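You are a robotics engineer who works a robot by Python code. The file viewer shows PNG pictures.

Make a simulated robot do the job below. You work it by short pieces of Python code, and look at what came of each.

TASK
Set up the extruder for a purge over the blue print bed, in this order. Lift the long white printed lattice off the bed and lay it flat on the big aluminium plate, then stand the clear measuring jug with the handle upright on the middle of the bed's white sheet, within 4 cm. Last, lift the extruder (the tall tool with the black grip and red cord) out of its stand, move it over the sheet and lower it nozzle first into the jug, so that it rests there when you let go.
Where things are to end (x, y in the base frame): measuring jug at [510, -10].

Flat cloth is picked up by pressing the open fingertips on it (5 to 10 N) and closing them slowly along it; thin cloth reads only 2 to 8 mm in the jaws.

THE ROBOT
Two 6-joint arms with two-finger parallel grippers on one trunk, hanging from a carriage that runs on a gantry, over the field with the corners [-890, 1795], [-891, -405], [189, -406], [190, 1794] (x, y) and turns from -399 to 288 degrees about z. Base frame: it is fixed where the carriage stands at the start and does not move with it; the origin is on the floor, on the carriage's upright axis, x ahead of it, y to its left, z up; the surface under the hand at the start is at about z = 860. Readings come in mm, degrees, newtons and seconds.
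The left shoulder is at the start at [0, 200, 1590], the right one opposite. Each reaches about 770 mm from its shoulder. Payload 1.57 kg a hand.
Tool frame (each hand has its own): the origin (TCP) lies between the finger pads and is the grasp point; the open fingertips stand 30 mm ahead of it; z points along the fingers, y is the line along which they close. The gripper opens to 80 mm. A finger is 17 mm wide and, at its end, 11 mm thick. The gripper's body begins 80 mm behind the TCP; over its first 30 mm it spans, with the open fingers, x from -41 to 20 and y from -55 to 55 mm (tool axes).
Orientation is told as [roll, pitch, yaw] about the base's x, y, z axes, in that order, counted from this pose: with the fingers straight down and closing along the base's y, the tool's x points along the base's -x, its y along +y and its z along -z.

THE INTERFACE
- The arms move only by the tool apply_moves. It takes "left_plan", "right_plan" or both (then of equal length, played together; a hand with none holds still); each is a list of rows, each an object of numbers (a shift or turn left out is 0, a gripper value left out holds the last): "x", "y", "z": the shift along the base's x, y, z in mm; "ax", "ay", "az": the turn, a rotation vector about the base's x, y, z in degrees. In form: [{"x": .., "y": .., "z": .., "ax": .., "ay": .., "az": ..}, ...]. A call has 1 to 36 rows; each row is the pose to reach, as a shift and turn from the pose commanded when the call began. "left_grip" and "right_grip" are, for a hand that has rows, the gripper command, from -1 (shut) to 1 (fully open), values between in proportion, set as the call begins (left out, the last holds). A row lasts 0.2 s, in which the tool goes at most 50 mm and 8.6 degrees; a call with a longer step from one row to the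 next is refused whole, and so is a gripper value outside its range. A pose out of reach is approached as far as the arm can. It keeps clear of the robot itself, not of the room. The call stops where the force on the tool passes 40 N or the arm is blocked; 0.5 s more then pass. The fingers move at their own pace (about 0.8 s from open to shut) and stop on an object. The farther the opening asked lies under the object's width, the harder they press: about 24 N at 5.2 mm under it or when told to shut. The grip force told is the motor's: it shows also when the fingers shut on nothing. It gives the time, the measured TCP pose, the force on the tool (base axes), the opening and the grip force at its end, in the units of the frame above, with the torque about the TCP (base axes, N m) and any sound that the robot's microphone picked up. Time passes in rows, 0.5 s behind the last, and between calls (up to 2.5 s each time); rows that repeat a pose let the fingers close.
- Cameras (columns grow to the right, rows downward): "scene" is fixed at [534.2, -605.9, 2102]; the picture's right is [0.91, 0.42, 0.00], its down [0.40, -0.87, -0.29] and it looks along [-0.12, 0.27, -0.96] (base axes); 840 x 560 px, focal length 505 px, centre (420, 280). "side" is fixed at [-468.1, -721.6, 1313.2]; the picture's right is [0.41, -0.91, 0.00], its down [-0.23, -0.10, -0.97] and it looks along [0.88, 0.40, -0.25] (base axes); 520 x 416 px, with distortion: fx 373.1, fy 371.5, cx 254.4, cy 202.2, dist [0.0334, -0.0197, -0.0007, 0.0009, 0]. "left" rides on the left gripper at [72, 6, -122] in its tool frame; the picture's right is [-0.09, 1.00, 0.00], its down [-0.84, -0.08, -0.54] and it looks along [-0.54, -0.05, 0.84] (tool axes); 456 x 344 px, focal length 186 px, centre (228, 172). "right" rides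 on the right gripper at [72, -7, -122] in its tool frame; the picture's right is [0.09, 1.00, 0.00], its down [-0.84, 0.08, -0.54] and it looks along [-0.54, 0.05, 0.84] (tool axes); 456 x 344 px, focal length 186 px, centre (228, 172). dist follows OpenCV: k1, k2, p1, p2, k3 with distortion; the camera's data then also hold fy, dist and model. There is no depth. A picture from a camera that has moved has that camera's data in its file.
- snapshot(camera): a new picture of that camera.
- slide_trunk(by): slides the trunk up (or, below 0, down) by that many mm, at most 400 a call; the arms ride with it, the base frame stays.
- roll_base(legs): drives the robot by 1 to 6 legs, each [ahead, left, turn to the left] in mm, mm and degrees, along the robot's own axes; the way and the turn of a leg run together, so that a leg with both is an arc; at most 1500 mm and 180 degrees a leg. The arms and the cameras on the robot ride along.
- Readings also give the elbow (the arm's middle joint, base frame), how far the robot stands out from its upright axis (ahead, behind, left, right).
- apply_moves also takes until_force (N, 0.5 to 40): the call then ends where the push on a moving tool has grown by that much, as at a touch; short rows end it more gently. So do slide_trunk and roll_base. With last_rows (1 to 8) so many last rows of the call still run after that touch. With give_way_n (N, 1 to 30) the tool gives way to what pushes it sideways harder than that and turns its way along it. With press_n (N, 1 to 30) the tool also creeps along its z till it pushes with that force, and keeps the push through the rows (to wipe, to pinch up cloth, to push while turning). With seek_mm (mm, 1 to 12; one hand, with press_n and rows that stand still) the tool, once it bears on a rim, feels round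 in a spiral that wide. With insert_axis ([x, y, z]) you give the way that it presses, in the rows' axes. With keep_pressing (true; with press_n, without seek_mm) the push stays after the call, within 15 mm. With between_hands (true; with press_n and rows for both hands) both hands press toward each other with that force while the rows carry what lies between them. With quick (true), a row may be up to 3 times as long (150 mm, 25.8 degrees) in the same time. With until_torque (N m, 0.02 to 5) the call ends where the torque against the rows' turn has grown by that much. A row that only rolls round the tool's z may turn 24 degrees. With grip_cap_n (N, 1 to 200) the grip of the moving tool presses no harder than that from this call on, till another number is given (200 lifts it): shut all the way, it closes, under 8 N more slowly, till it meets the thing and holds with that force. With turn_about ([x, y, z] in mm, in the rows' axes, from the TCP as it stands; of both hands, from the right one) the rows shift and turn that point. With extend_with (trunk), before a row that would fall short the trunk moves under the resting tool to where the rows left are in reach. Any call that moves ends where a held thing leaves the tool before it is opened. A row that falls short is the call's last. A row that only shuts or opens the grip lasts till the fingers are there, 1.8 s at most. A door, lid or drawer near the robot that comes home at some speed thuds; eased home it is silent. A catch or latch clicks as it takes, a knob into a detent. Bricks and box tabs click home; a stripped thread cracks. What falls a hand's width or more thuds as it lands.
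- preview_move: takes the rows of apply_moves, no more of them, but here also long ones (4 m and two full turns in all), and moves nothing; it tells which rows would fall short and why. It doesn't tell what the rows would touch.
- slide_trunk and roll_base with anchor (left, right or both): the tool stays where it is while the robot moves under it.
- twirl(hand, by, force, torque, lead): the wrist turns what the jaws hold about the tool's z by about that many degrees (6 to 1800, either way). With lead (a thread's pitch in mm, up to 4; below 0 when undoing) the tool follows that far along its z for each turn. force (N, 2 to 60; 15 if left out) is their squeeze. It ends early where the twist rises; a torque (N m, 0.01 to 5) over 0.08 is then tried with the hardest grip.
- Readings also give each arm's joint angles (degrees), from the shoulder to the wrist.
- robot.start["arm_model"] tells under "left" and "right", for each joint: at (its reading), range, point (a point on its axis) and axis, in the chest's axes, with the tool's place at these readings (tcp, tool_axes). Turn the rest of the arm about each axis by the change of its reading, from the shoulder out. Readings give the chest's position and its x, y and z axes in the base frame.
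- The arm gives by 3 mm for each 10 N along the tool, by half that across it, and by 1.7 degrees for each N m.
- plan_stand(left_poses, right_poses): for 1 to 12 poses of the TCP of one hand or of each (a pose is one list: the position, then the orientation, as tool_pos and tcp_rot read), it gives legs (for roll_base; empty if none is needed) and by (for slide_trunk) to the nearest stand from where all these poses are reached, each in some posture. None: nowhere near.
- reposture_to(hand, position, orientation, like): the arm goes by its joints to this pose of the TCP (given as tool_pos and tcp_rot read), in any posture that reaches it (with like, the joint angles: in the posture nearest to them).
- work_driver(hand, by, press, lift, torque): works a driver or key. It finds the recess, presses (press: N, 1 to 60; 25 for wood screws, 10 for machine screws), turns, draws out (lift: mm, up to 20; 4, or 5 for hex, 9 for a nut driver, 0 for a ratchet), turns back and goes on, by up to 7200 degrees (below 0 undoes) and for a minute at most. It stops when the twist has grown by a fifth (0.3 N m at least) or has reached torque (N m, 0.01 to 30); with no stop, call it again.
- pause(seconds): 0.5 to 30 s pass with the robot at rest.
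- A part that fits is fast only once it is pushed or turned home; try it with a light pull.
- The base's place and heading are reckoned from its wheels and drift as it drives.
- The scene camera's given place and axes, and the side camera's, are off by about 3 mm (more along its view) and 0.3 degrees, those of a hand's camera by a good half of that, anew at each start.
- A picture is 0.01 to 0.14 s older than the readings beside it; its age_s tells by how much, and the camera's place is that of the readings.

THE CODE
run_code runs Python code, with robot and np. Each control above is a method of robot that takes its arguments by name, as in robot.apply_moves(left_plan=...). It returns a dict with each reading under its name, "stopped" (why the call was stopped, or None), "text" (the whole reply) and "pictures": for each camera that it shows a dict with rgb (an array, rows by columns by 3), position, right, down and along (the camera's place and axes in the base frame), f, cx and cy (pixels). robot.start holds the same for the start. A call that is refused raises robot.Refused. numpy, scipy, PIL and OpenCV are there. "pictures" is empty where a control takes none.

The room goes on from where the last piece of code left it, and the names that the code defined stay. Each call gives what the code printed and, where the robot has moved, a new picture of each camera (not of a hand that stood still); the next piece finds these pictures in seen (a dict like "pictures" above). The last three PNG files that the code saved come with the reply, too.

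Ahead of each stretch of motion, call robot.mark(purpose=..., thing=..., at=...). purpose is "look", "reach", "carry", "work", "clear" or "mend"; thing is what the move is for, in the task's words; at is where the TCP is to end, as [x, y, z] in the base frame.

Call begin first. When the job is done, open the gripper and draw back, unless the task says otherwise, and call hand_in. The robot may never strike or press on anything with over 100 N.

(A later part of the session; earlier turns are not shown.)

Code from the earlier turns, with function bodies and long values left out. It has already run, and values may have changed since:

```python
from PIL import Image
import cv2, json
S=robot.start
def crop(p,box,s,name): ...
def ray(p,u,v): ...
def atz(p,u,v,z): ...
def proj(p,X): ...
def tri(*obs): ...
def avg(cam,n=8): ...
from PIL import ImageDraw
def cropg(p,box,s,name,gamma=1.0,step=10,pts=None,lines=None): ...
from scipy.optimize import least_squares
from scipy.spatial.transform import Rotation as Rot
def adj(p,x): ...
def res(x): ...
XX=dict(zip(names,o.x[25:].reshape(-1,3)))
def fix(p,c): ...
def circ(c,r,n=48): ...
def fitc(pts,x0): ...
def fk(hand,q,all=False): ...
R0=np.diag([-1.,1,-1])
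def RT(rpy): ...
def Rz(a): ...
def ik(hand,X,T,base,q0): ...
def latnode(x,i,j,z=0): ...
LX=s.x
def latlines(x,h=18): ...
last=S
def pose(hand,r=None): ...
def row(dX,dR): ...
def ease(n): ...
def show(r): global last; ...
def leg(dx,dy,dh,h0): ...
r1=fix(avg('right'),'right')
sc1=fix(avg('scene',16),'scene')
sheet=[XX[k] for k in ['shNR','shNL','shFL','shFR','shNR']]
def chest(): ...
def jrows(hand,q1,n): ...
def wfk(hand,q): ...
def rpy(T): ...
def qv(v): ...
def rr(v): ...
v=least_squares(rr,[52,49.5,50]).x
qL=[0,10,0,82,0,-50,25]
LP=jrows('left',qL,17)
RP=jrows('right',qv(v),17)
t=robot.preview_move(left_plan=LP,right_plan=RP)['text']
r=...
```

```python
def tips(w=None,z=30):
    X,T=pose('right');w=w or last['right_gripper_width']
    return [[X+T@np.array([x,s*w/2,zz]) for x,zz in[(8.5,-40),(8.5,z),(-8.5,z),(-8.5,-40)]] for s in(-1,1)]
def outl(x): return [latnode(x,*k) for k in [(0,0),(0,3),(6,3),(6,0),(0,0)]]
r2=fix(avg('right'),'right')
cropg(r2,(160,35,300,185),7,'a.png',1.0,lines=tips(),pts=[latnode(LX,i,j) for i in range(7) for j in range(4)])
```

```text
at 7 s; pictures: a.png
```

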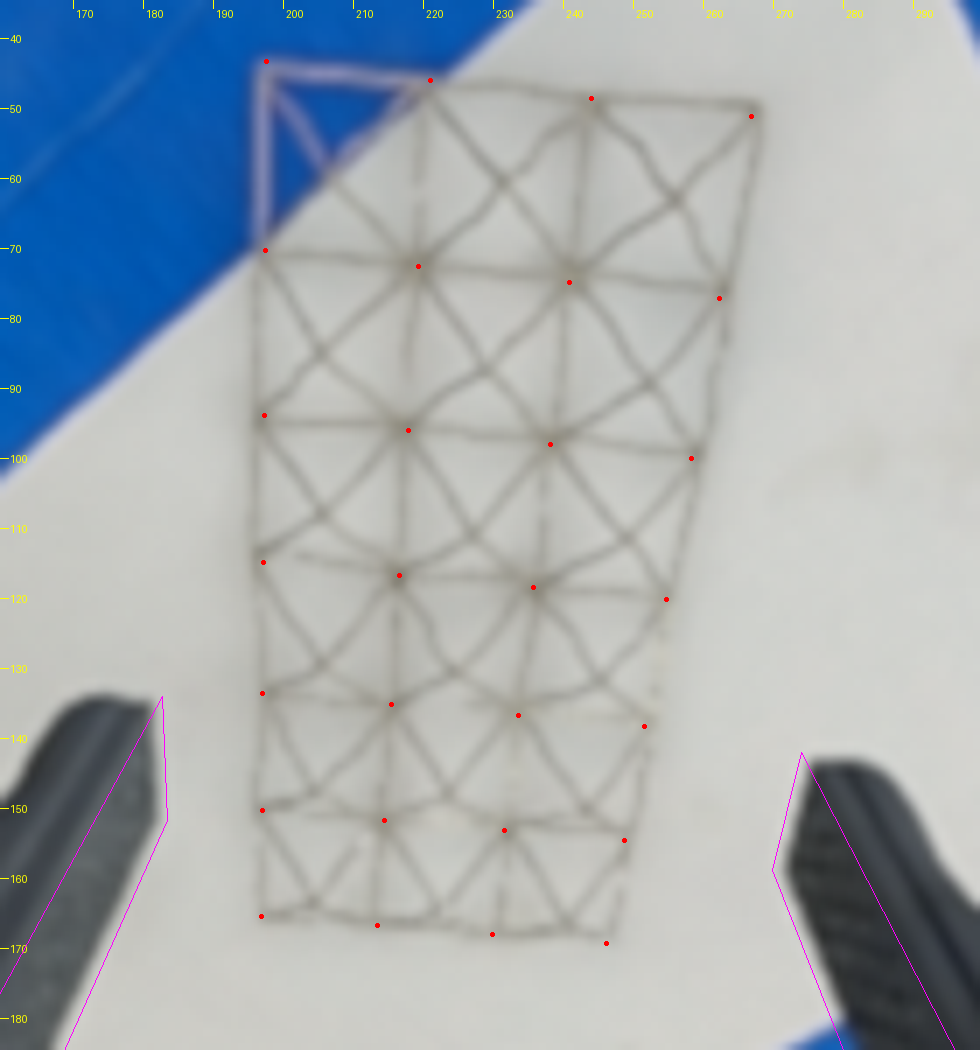

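```python
from scipy.ndimage import map_coordinates
def ortho(p,z,X,T,xr,yr,s=10):
    xs=np.arange(xr[0],xr[1],1/s);ys=np.arange(yr[0],yr[1],1/s)
    a=np.radians(rpy(T)[2]);u=np.array([np.cos(a),np.sin(a),0]);v=np.array([-np.sin(a),np.cos(a),0])
    G=np.array([X[0],X[1],z])+xs[:,None,None]*u+ys[None,:,None]*v
    uv=proj(p,G.reshape(-1,3)).reshape(len(xs),len(ys),2).astype(np.float32)
    return cv2.remap(p['rgb'],uv[...,0],uv[...,1],cv2.INTER_CUBIC),xs,ys
def edges(p,z=912):
    X,T=pose('right');im,xs,ys=ortho(p,z,X+T[:,2]*30,T,(-80,80),(-50,50),5);g=im.astype(float).mean(2)
    for x0 in (-37,-12,12,37,62):
        pr=g[(xs>x0-7)&(xs<x0+7)].mean(0);o=[]
        for s in(-1,1):
            m=(s*ys>33)&(s*ys<42);o.append(ys[m][pr[m].argmin()])
        print(x0,np.round(o,1),'mid',round(sum(o)/2,2),'w',round(o[1]-o[0],1))
edges(r2)
r=robot.slide_trunk(by=-78);show(r)
r3=fix(avg('right'),'right');edges(r3)
cropg(r3,(150,40,310,215),6,'a.png',1.0,lines=tips())
```

```text
-37 [-40.4  37. ] mid -1.7 w 77.4
-12 [-40.6  36.4] mid -2.1 w 77.0
12 [-39.2  35.8] mid -1.7 w 75.0
37 [-39.4  36.6] mid -1.4 w 76.0
62 [-39.  36.] mid -1.5 w 75.0
stopped None
t 8.8
right_tool_pos [473.2, 14.4, 950.1]
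right_tcp_rot [0.2, 0.0, -41.9]
right_wrist_force [-0.6, 0.2, 0.3]
right_ft_torque [-0.03, 0.0, 0.01]
right_gripper_width 80.0
right_finger_force 0.0
right_joint angles [52.0, 50.3, 0.0, 2.3, 0.2, -52.5, 49.9]
left_tool_pos [-55.1, 562.4, 1026.4]
left_joint angles [0.1, 10.1, 0.0, 81.8, 0.0, -49.9, 24.8]
robot x, y, heading [-115.1, 54.7, 60.5]
chest position [-117.0, 53.2, 1513.8]
-37 [-40.   37.2] mid -1.4 w 77.2
-12 [-41.   36.4] mid -2.3 w 77.4
12 [-39.4  35.6] mid -1.9 w 75.0
37 [-35.4  36.4] mid 0.5 w 71.8
62 [-39.2  35.8] mid -1.7 w 75.0
at 9 s; pictures: scene, right, left, side, a.png
```

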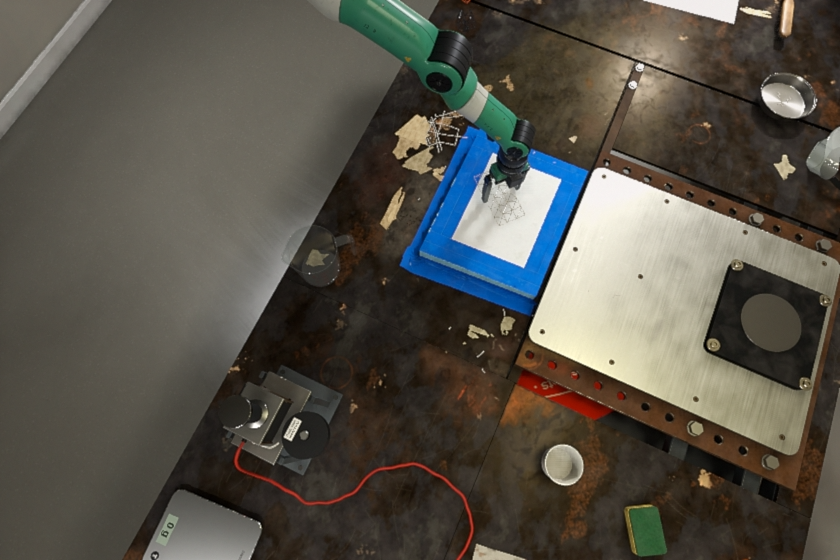

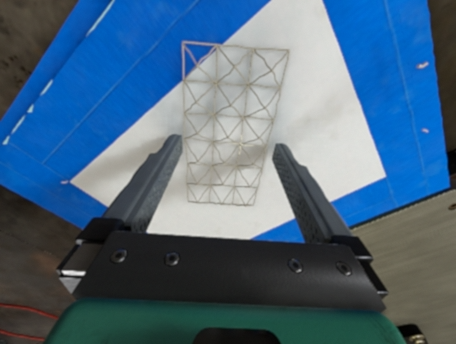

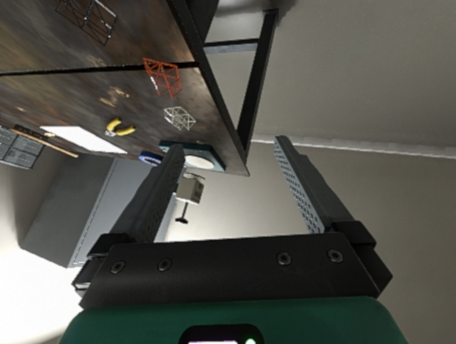

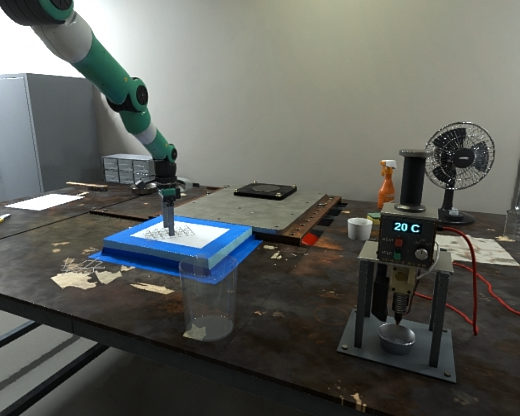

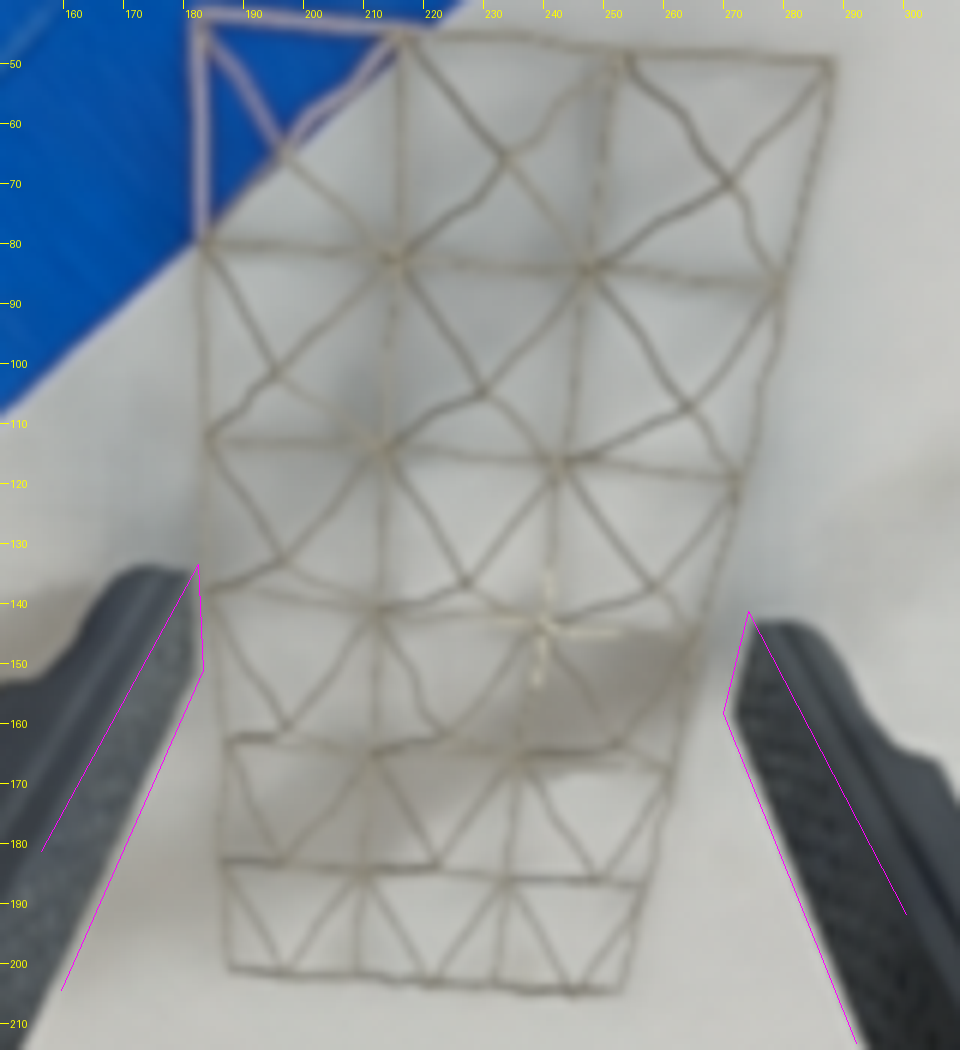

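```python
r=robot.apply_moves(right_plan=[dict(x=0.3,y=-2.9,z=0)]);show(r)
r=robot.slide_trunk(by=-11,until_force=2.5);show(r)
r3=fix(avg('right'),'right');edges(r3)
cropg(r3,(150,40,310,215),6,'a.png',1.0,lines=tips())
```

```text
stopped None
t 9.6
right_tool_pos [474.1, 10.2, 951.7]
right_tcp_rot [0.2, 0.0, -41.9]
right_wrist_force [-0.2, 0.5, -0.8]
right_ft_torque [0.01, 0.01, -0.03]
right_gripper_width 80.0
right_finger_force 0.0
right_joint angles [52.5, 50.4, 0.0, 2.1, 0.2, -52.4, 49.4]
left_tool_pos [-55.0, 562.4, 1026.3]
left_joint angles [0.1, 10.1, 0.0, 81.8, 0.0, -49.9, 24.8]
robot x, y, heading [-115.1, 54.7, 60.5]
chest position [-117.0, 53.2, 1513.8]
>> right joints allow a turn about the tool's z of: [120.0, -220.0]
stopped the force on the tool changed by as much as was asked; the commanded pose is now the measured one
t 11.2
right_tool_pos [473.7, 12.1, 941.1]
right_tcp_rot [0.2, 0.0, -41.9]
right_wrist_force [0.7, -0.1, 0.5]
right_ft_torque [0.01, -0.01, -0.05]
right_gripper_width 80.0
right_finger_force 0.1
right_joint angles [52.4, 50.5, 0.0, 2.1, 0.1, -52.5, 49.5]
left_tool_pos [-55.4, 563.9, 1017.8]
left_joint angles [0.1, 10.1, 0.0, 81.9, 0.0, -50.1, 24.8]
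robot x, y, heading [-115.1, 54.7, 60.5]
chest position [-118.2, 53.3, 1502.8]
-37 [-39.2  38. ] mid -0.6 w 77.2
-12 [-41.4  37.4] mid -2.0 w 78.8
12 [-42.   41.8] mid -0.1 w 83.8
37 [-38.2  37.2] mid -0.5 w 75.4
62 [-38.6  36.8] mid -0.9 w 75.4
at 11 s; pictures: scene, right, left, side, a.png
```

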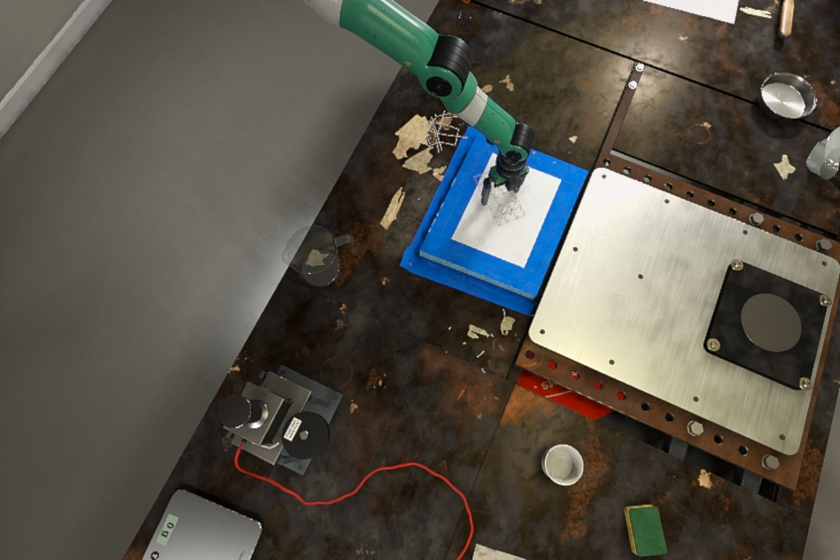

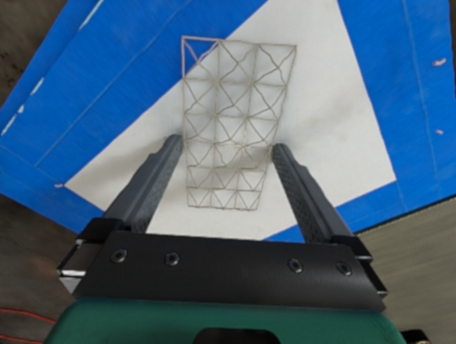

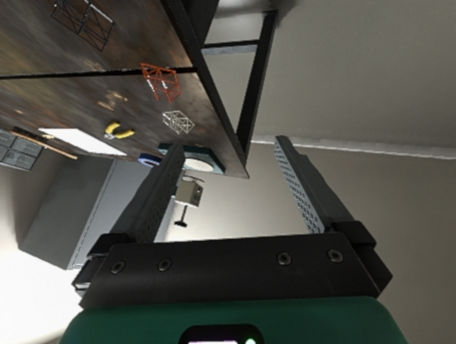

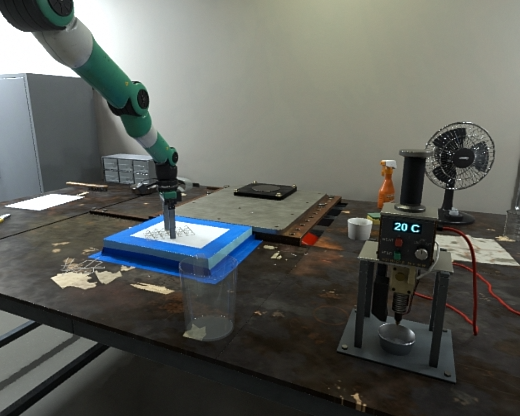

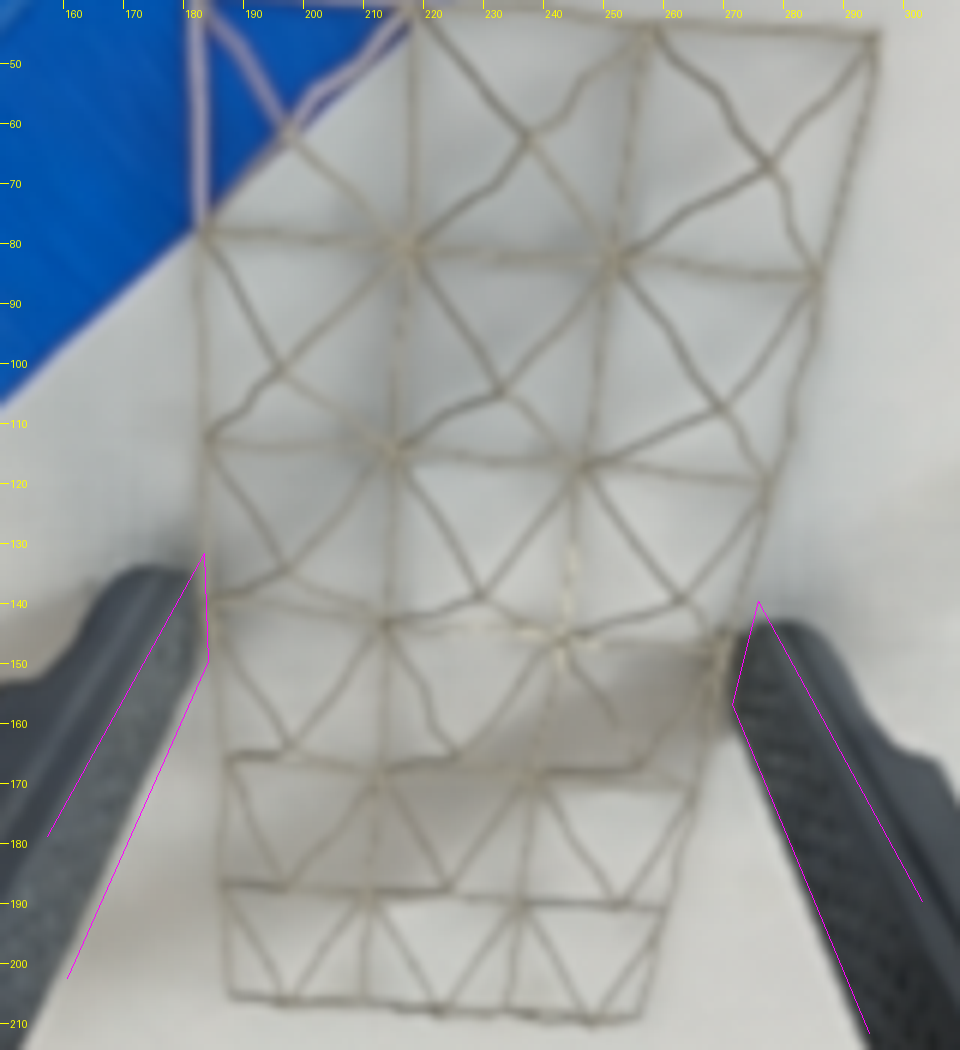

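```python
r=robot.apply_moves(right_plan=[{}],right_grip=-1,grip_cap_n=6);show(r)
if r['right_gripper_width']>68 and r['right_finger_force']>3:
    robot.mark(purpose='carry',thing='long white printed lattice',at=[776,0,938])
    r=robot.slide_trunk(by=45);show(r)
```

```text
stopped None
t 12.1
right_tool_pos [474.0, 10.8, 941.9]
right_tcp_rot [0.1, 0.0, -41.9]
right_wrist_force [0.5, 0.5, 2.2]
right_ft_torque [0.01, 0.0, 0.03]
right_gripper_width 73.2
right_finger_force 3.4
right_joint angles [52.4, 50.7, 0.0, 1.9, 0.1, -52.6, 49.5]
left_tool_pos [-55.4, 563.8, 1017.6]
left_joint angles [0.1, 10.1, 0.0, 81.9, 0.0, -50.0, 24.8]
robot x, y, heading [-115.1, 54.7, 60.5]
chest position [-118.1, 53.3, 1502.9]
>> left_mean force: [-0.22, -0.19, 0.04]
>> right_mean force: [-0.45, -0.32, 1.32]
>> right joints allow a turn about the tool's z of: [120.0, -220.0]
stopped the held thing left the tool; the commanded pose is now the measured one
t 13.2
right_tool_pos [473.8, 11.1, 953.5]
right_tcp_rot [0.2, -0.1, -41.9]
right_wrist_force [-1.3, -0.4, -1.1]
right_ft_torque [0.02, -0.11, 0.01]
right_gripper_width 61.7
right_finger_force 0.2
right_joint angles [52.5, 48.7, 0.0, 5.9, 0.1, -54.4, 49.5]
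left_tool_pos [-55.5, 562.5, 1029.3]
left_joint angles [0.0, 10.1, 0.0, 81.5, 0.0, -49.6, 24.8]
robot x, y, heading [-115.2, 54.7, 60.5]
chest position [-118.8, 54.0, 1515.8]
at 13 s; pictures: scene, right, left, side
```

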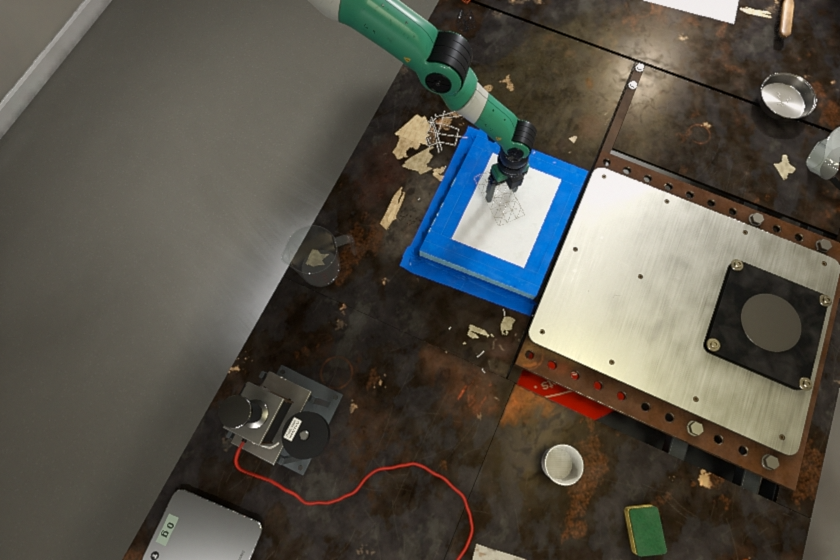

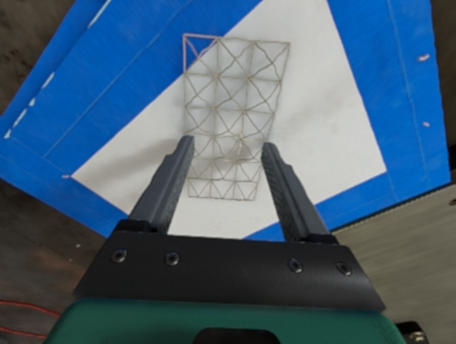

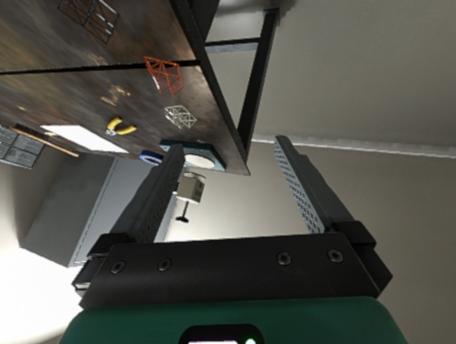

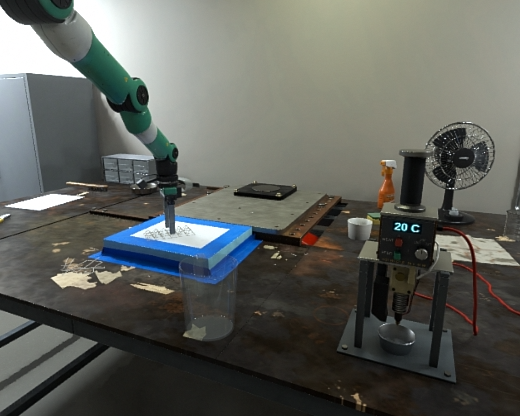

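```python
r4=fix(avg('right',16),'right');edges(r4)
cropg(r4,(150,25,310,215),6,'a.png',1.0,lines=tips())
s4=fix(avg('side',16),'side');cropg(s4,(135,205,205,250),14,'b.png',1.2)
l4=fix(avg('left',16),'left');cropg(l4,(255,125,335,205),12,'c.png',0.6)
print(robot.snapshot(camera='right')['text'])
```

```text
-37 [-38.8  38.2] mid -0.3 w 77.0
-12 [-39.2  37.2] mid -1.0 w 76.4
12 [-42.  36.] mid -3.0 w 78.0
37 [-42.   41.8] mid -0.1 w 83.8
62 [-38.6  37. ] mid -0.8 w 75.6
taken
at 13 s; pictures: a.png, b.png, c.png
```

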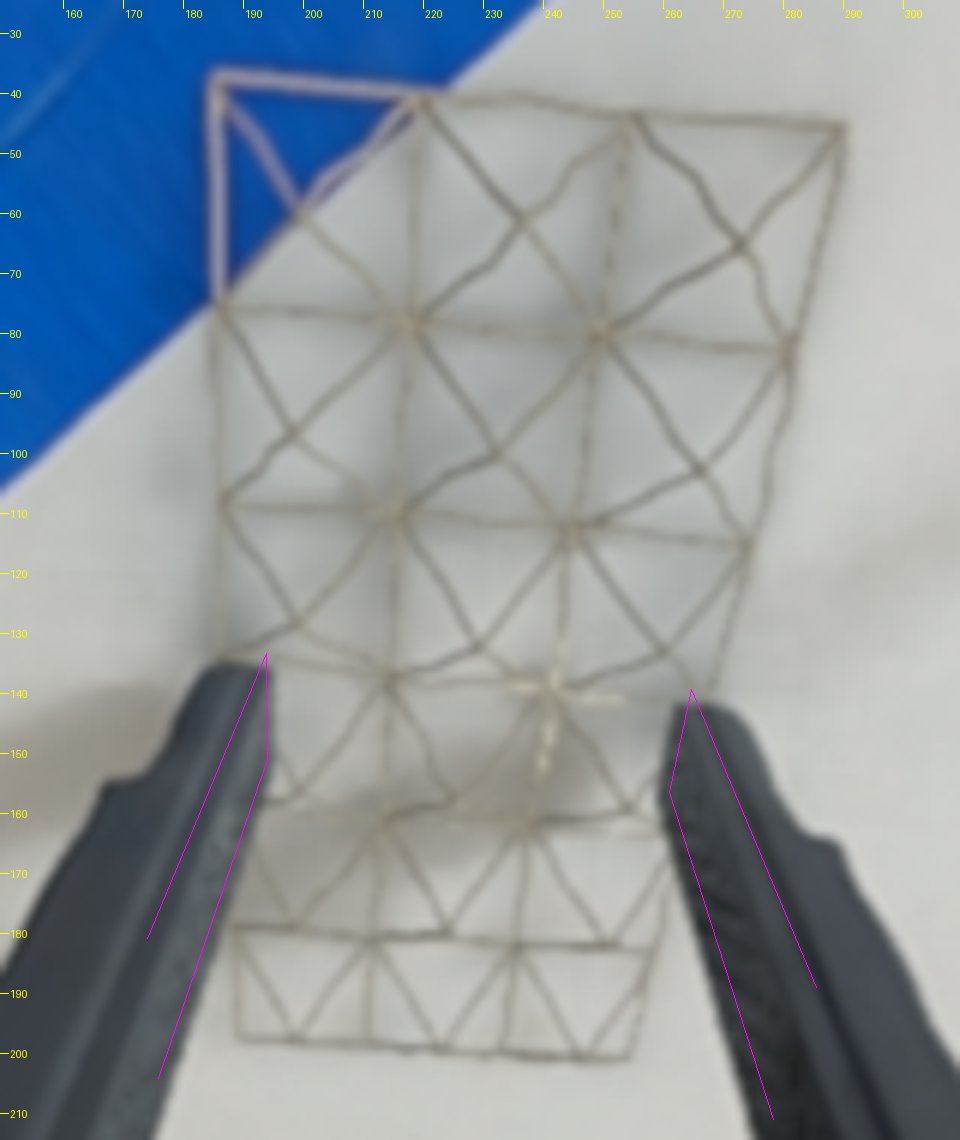

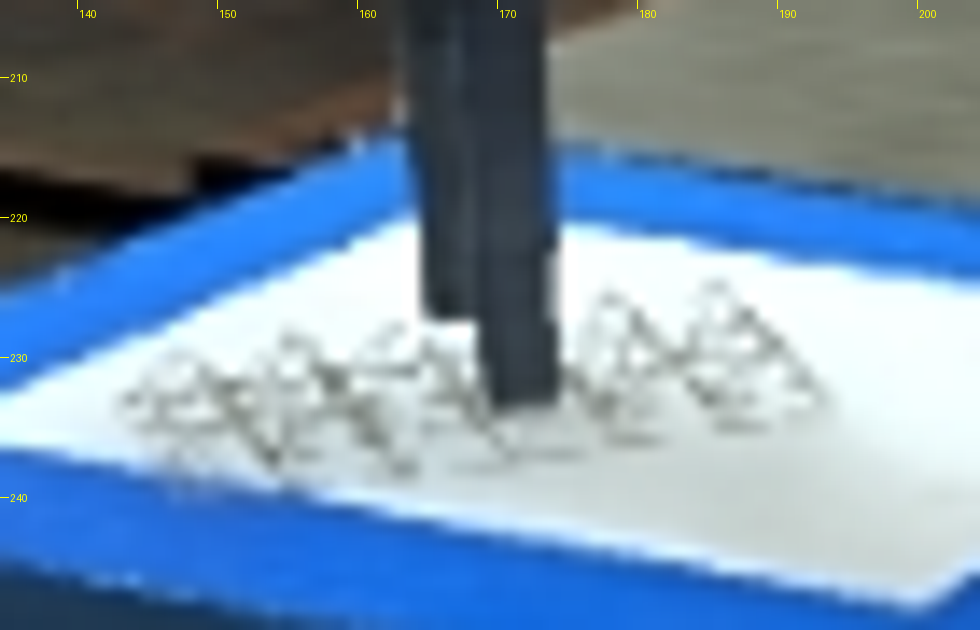

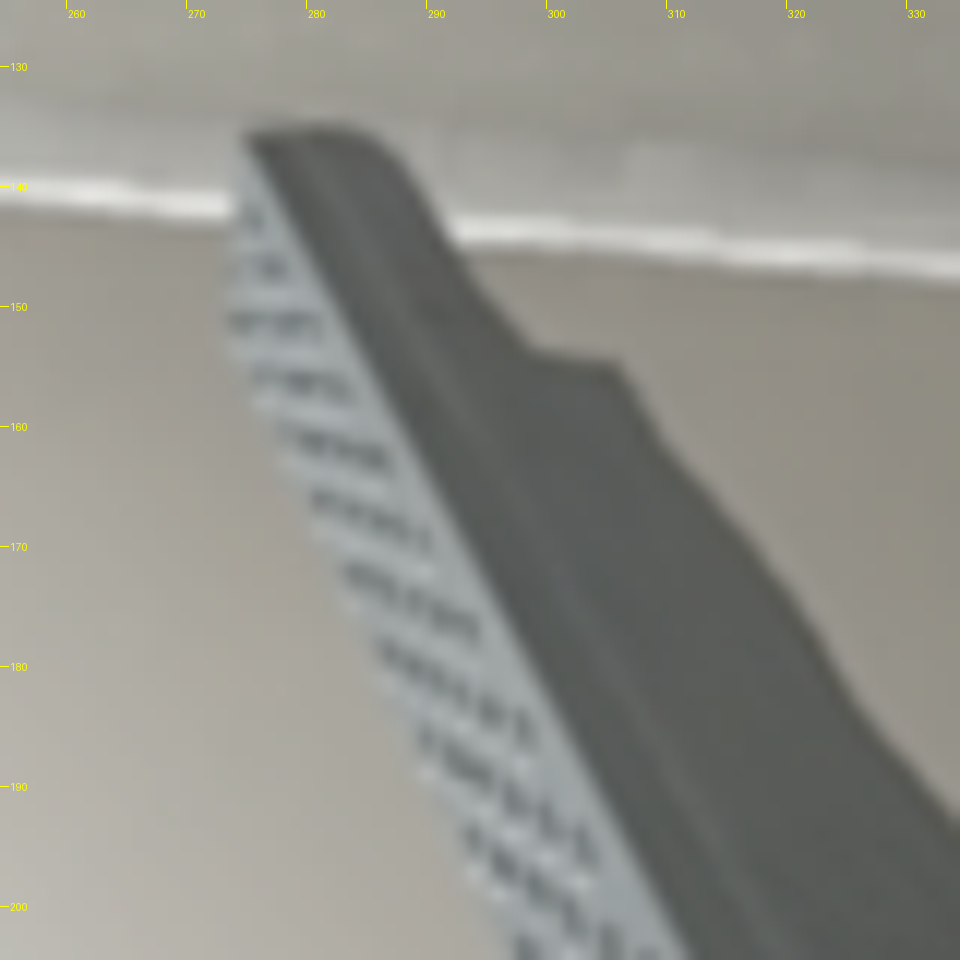

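```python
r=robot.pause(seconds=0.5);show(r)
r4=fix(avg('right',8),'right')
X,T=pose('right');im,xs,ys=ortho(r4,912,X,T,(-90,90),(-55,55),6)
im=Image.fromarray(im);d=ImageDraw.Draw(im)
for x in range(-75,76,25): d.line([(0,(x+90)*6),(20,(x+90)*6)],fill='red');d.text((22,(x+90)*6),str(x),fill='red')
for y in (-37.5,0,37.5): d.line([((y+55)*6,0),((y+55)*6,25)],fill='red')
im.save('a.png')
```

```text
stopped None
t 14.0
right_tool_pos [475.4, 10.6, 955.4]
right_tcp_rot [0.2, 0.0, -41.9]
right_wrist_force [-1.8, -0.4, 5.1]
right_ft_torque [-0.03, 0.06, 0.02]
right_gripper_width 53.9
right_finger_force 5.4
right_joint angles [52.5, 51.3, 0.0, 0.9, 0.2, -52.1, 49.5]
left_tool_pos [-55.5, 561.5, 1031.1]
left_joint angles [0.0, 10.1, 0.0, 82.3, 0.0, -50.4, 24.8]
robot x, y, heading [-115.1, 54.7, 60.5]
chest position [-118.1, 53.7, 1514.2]
>> left_mean force: [-0.49, -0.3, -0.22]
>> right_mean force: [-1.04, 0.24, 2.57]
at 14 s; pictures: scene, right, side, a.png
```

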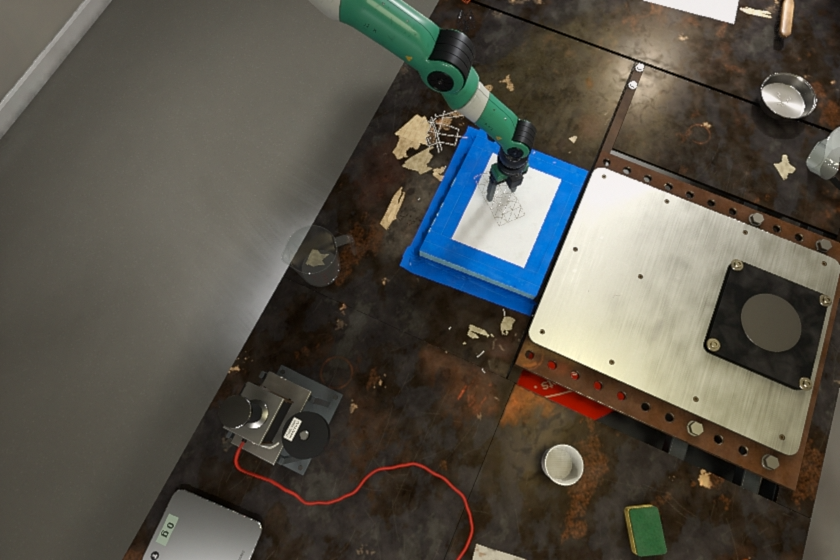

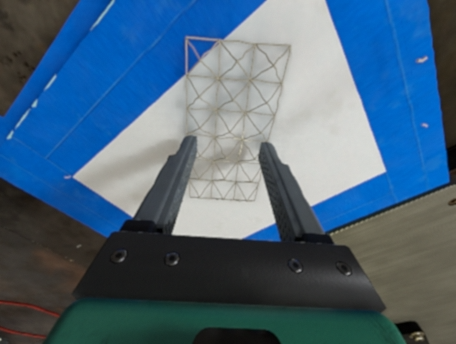

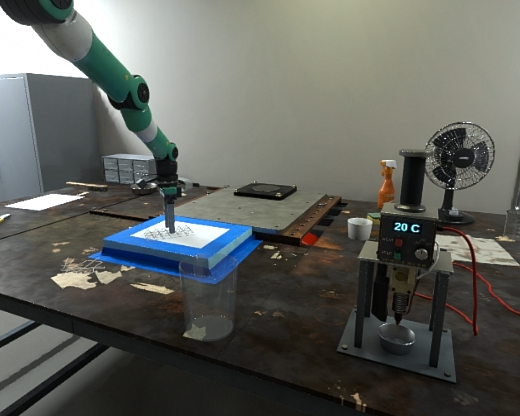

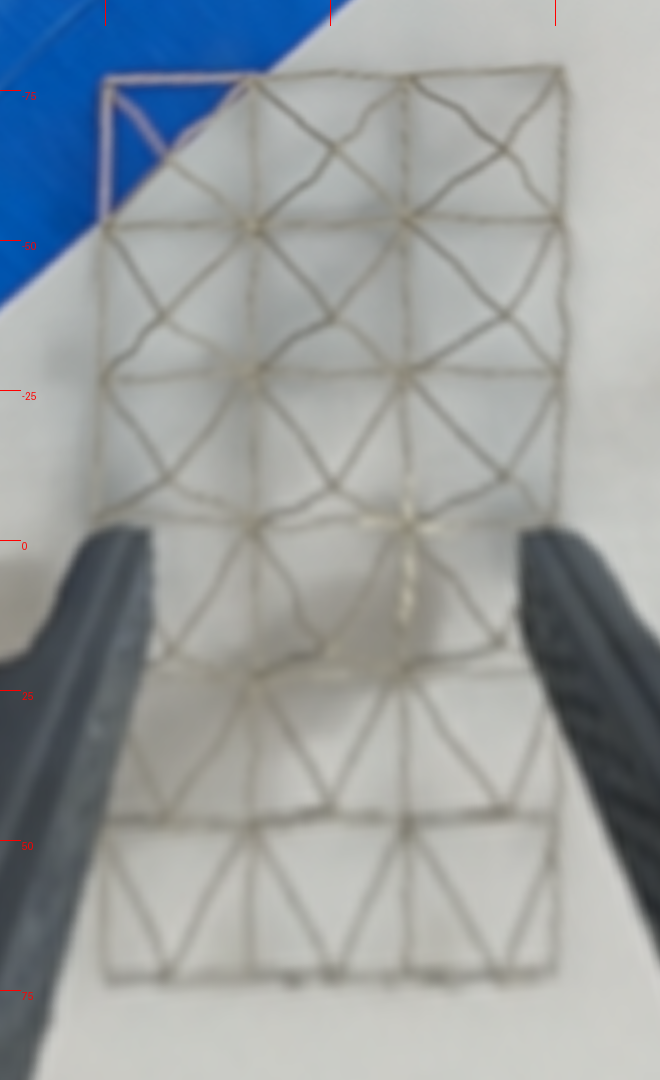

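```python
for j4 in (2.5,4,6,8):
    f=lambda v:[v[0],v[1],0,j4,0,-v[1]-j4,v[2]]
    def rr(v):
        X,T=wfk('right',f(v));return [X[0]-463.7,X[1]-21,rpy(T)[2]+42]
    v=least_squares(rr,[52,49.5,50]).x;print(np.round(f(v),1),wfk('right',f(v))[0].round(1))
RP=[dict(),dict(),dict(x=-3,y=3,z=-3),dict(x=-7.5,y=7.4,z=-7.5),dict(x=-10.1,y=9.9,z=-9.5)]
t=robot.preview_move(right_plan=RP)['text'];print(t)
robot.mark(purpose='mend',thing='long white printed lattice',at=[464,21,940])
r=robot.apply_moves(right_plan=RP,right_grip=1);show(r)
def view(name='a.png',z=912):
    r4=fix(avg('right',6),'right')
    X,T=pose('right');im,xs,ys=ortho(r4,z,X,T,(-80,100),(-55,55),6)
    im=Image.fromarray(im);d=ImageDraw.Draw(im)
    for x in range(-75,101,25): d.line([(0,(x+80)*6),(20,(x+80)*6)],fill='red');d.text((22,(x+80)*6),str(x),fill='red')
    for y in (-37.5,0,37.5):
        for v0 in (0,400,1040): d.line([((y+55)*6,v0),((y+55)*6,v0+25)],fill='red')
    im.save(name)
view()
```

```text
[ 50.8  48.9   0.    2.5   0.  -51.4  51.5] [463.7  21.  942.3]
[ 50.8  48.1   0.    4.    0.  -52.1  51.5] [463.7  21.  941.2]
[ 50.8  47.2   0.    6.    0.  -53.2  51.5] [463.7  21.  940.1]
[ 50.8  46.2   0.    8.    0.  -54.2  51.5] [463.7  21.  939.1]
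every row is in reach
stopped None
t 16.6
right_tool_pos [464.5, 21.4, 945.3]
right_tcp_rot [-0.1, -0.1, -41.9]
right_wrist_force [-0.1, -0.2, -0.4]
right_ft_torque [-0.01, 0.0, -0.01]
right_gripper_width 80.1
right_finger_force 0.0
right_joint angles [50.7, 49.3, 0.0, 2.4, -0.1, -51.8, 51.3]
left_tool_pos [-55.6, 561.5, 1031.2]
left_joint angles [0.0, 10.0, 0.0, 82.4, 0.0, -50.4, 24.9]
robot x, y, heading [-115.1, 54.7, 60.5]
chest position [-118.2, 53.7, 1514.1]
>> right joints allow a turn about the tool's z of: [120.0, -220.0]
at 17 s; pictures: scene, right, side, a.png
```

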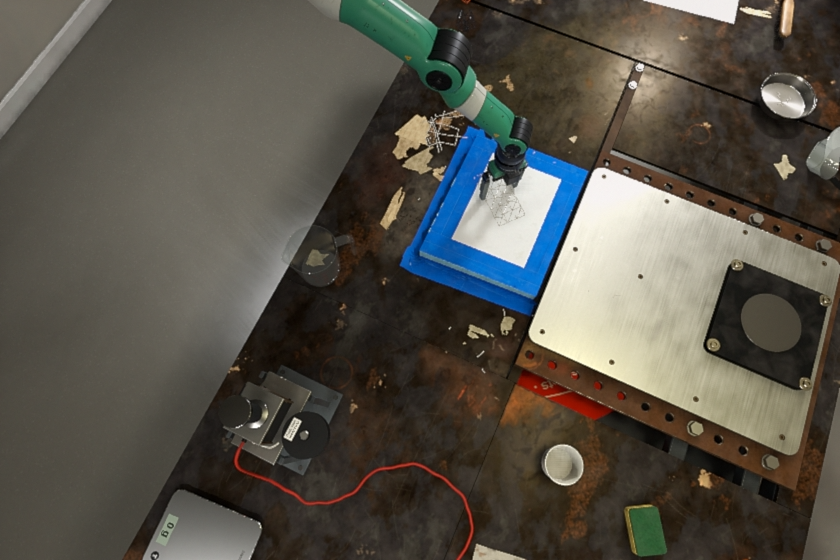

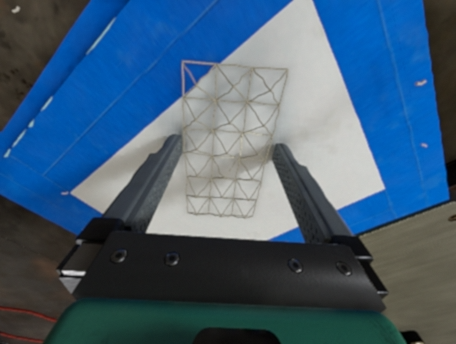

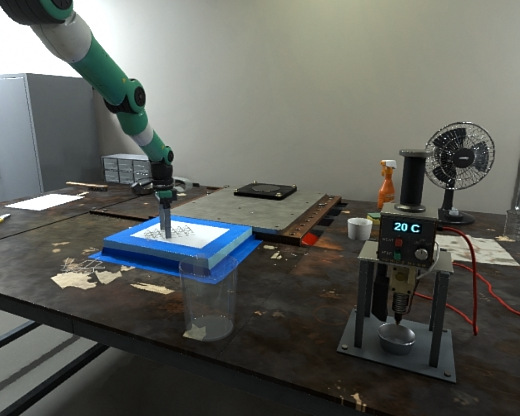

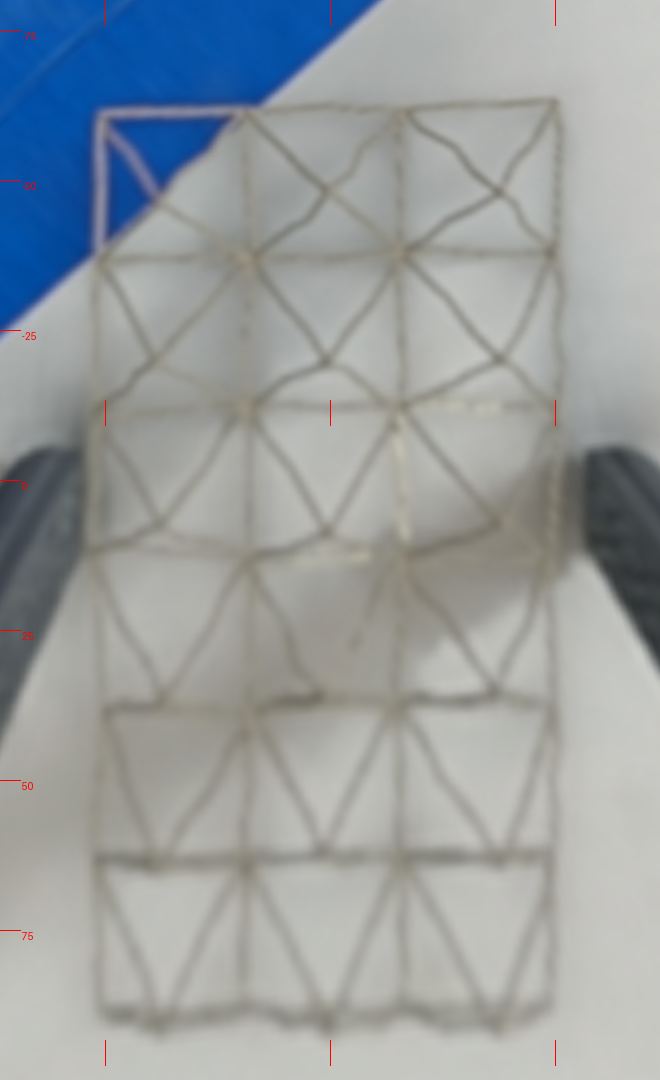

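```python
def brief(r):
    global last; last=r
    print('stopped',r['stopped'],'| pos',r['right_tool_pos'],r['right_tcp_rot'],'| F',r['right_wrist_force'],r.get('right_mean force'),'M',r['right_ft_torque'],'| w',r['right_gripper_width'],r['right_finger_force'],'| q',r['right_joint angles'],'| chest',r['chest position'])
    for l in r['text'].split('\n'):
        k=l.split(':')[0]
        if k not in S and 'mean force' not in k and 'allow a turn' not in k: print('>>',l)
r=robot.apply_moves(right_plan=[dict(x=0.2,y=-1.8)]);brief(r)
r=robot.slide_trunk(by=-6);brief(r)
r=robot.apply_moves(right_plan=[{}]*4,press_n=7);brief(r)
view()
```

```text
stopped None | pos [465.7, 18.5, 944.1] [-0.1, -0.1, -41.9] | F [-0.3, 0.3, -0.7] None M [0.0, -0.03, 0.0] | w 80.1 0.0 | q [51.0, 49.6, 0.0, 1.7, -0.1, -51.3, 51.0] | chest [-118.2, 53.7, 1514.1]
stopped None | pos [465.2, 19.7, 941.5] [0.0, 0.3, -42.0] | F [-9.5, -0.9, 15.2] None M [0.18, -0.1, 0.01] | w 78.8 0.1 | q [51.1, 50.3, 0.0, 0.7, 0.3, -51.1, 50.7] | chest [-118.3, 53.7, 1508.7]
stopped None | pos [465.2, 19.8, 941.5] [0.1, 0.2, -41.8] | F [-8.2, -1.1, 9.6] [-8.15, -0.99, 13.34] M [0.15, -0.01, 0.04] | w 78.8 0.0 | q [51.1, 50.3, 0.0, 0.7, 0.3, -51.2, 50.7] | chest [-118.3, 53.6, 1508.4]
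>> right hand out of reach, approached as far as the arm can: row 2 (row 2: joint 3 at its end (1 is at the shoulder); short by 0.0 mm and 0.0 degrees)
at 19 s; pictures: scene, right, left, side, a.png
```

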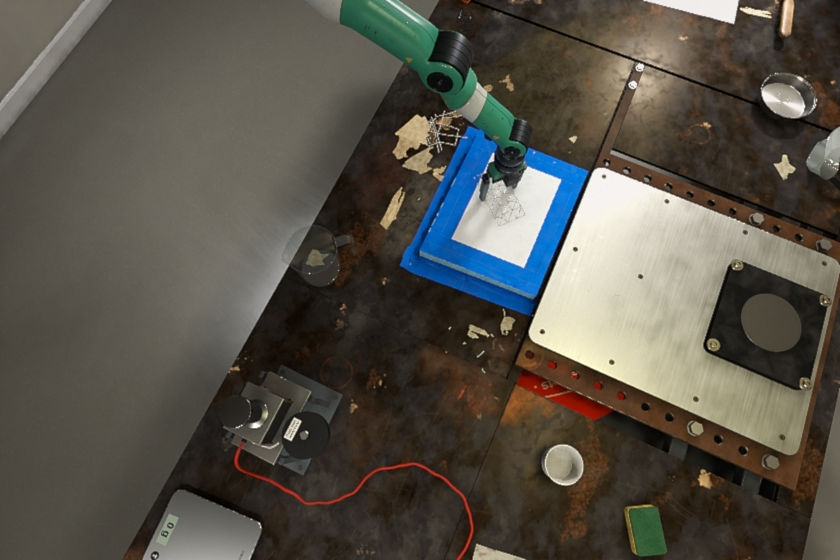

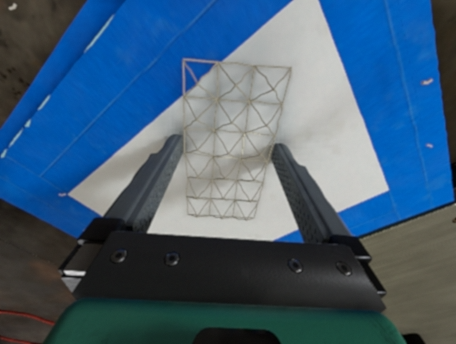

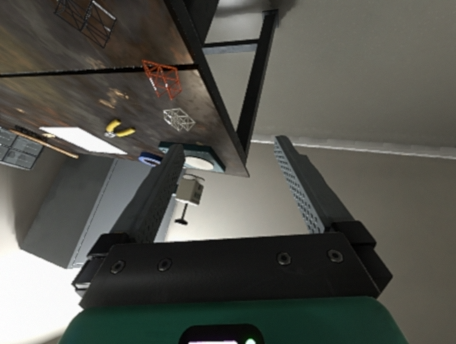

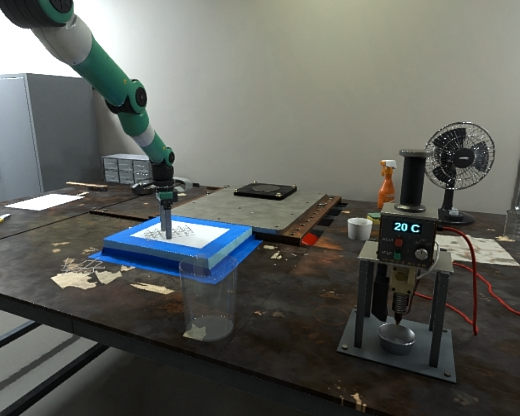

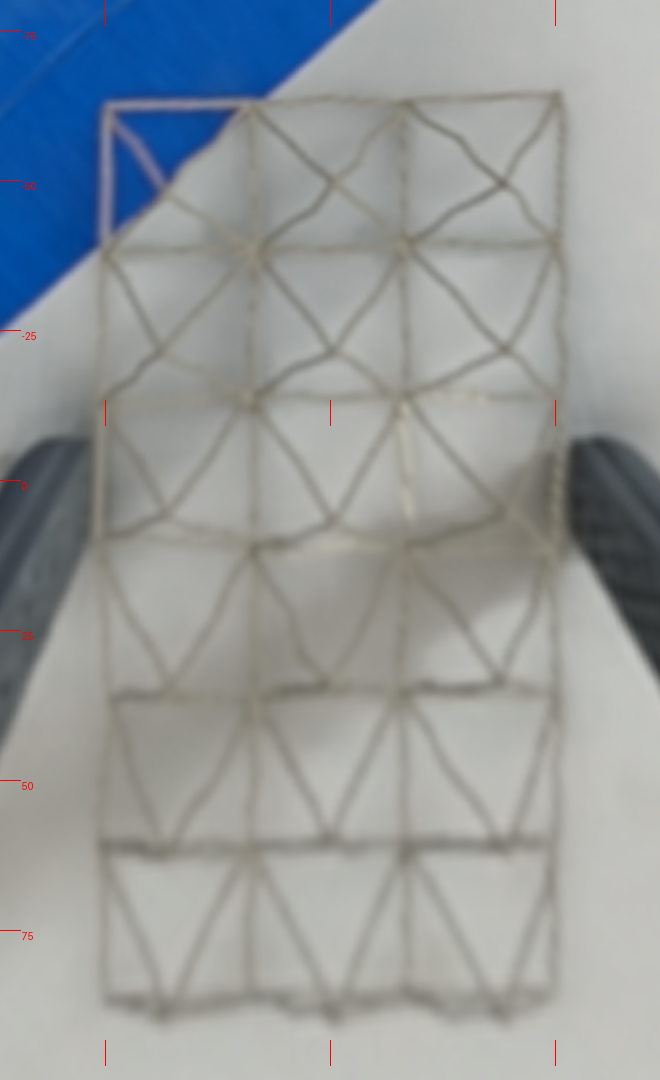

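```python
r=robot.apply_moves(right_plan=[{}]*4,right_grip=-1,grip_cap_n=11);brief(r)
view()
```

```text
stopped None | pos [466.8, 20.0, 943.2] [0.2, 0.2, -41.8] | F [-0.2, -0.2, 4.3] [-1.98, -0.24, 5.2] M [0.01, 0.04, -0.02] | w 72.9 11.5 | q [51.1, 50.1, 0.0, 1.5, 0.3, -51.7, 50.6] | chest [-117.8, 53.8, 1508.5]
at 21 s; pictures: scene, right, side, a.png
```

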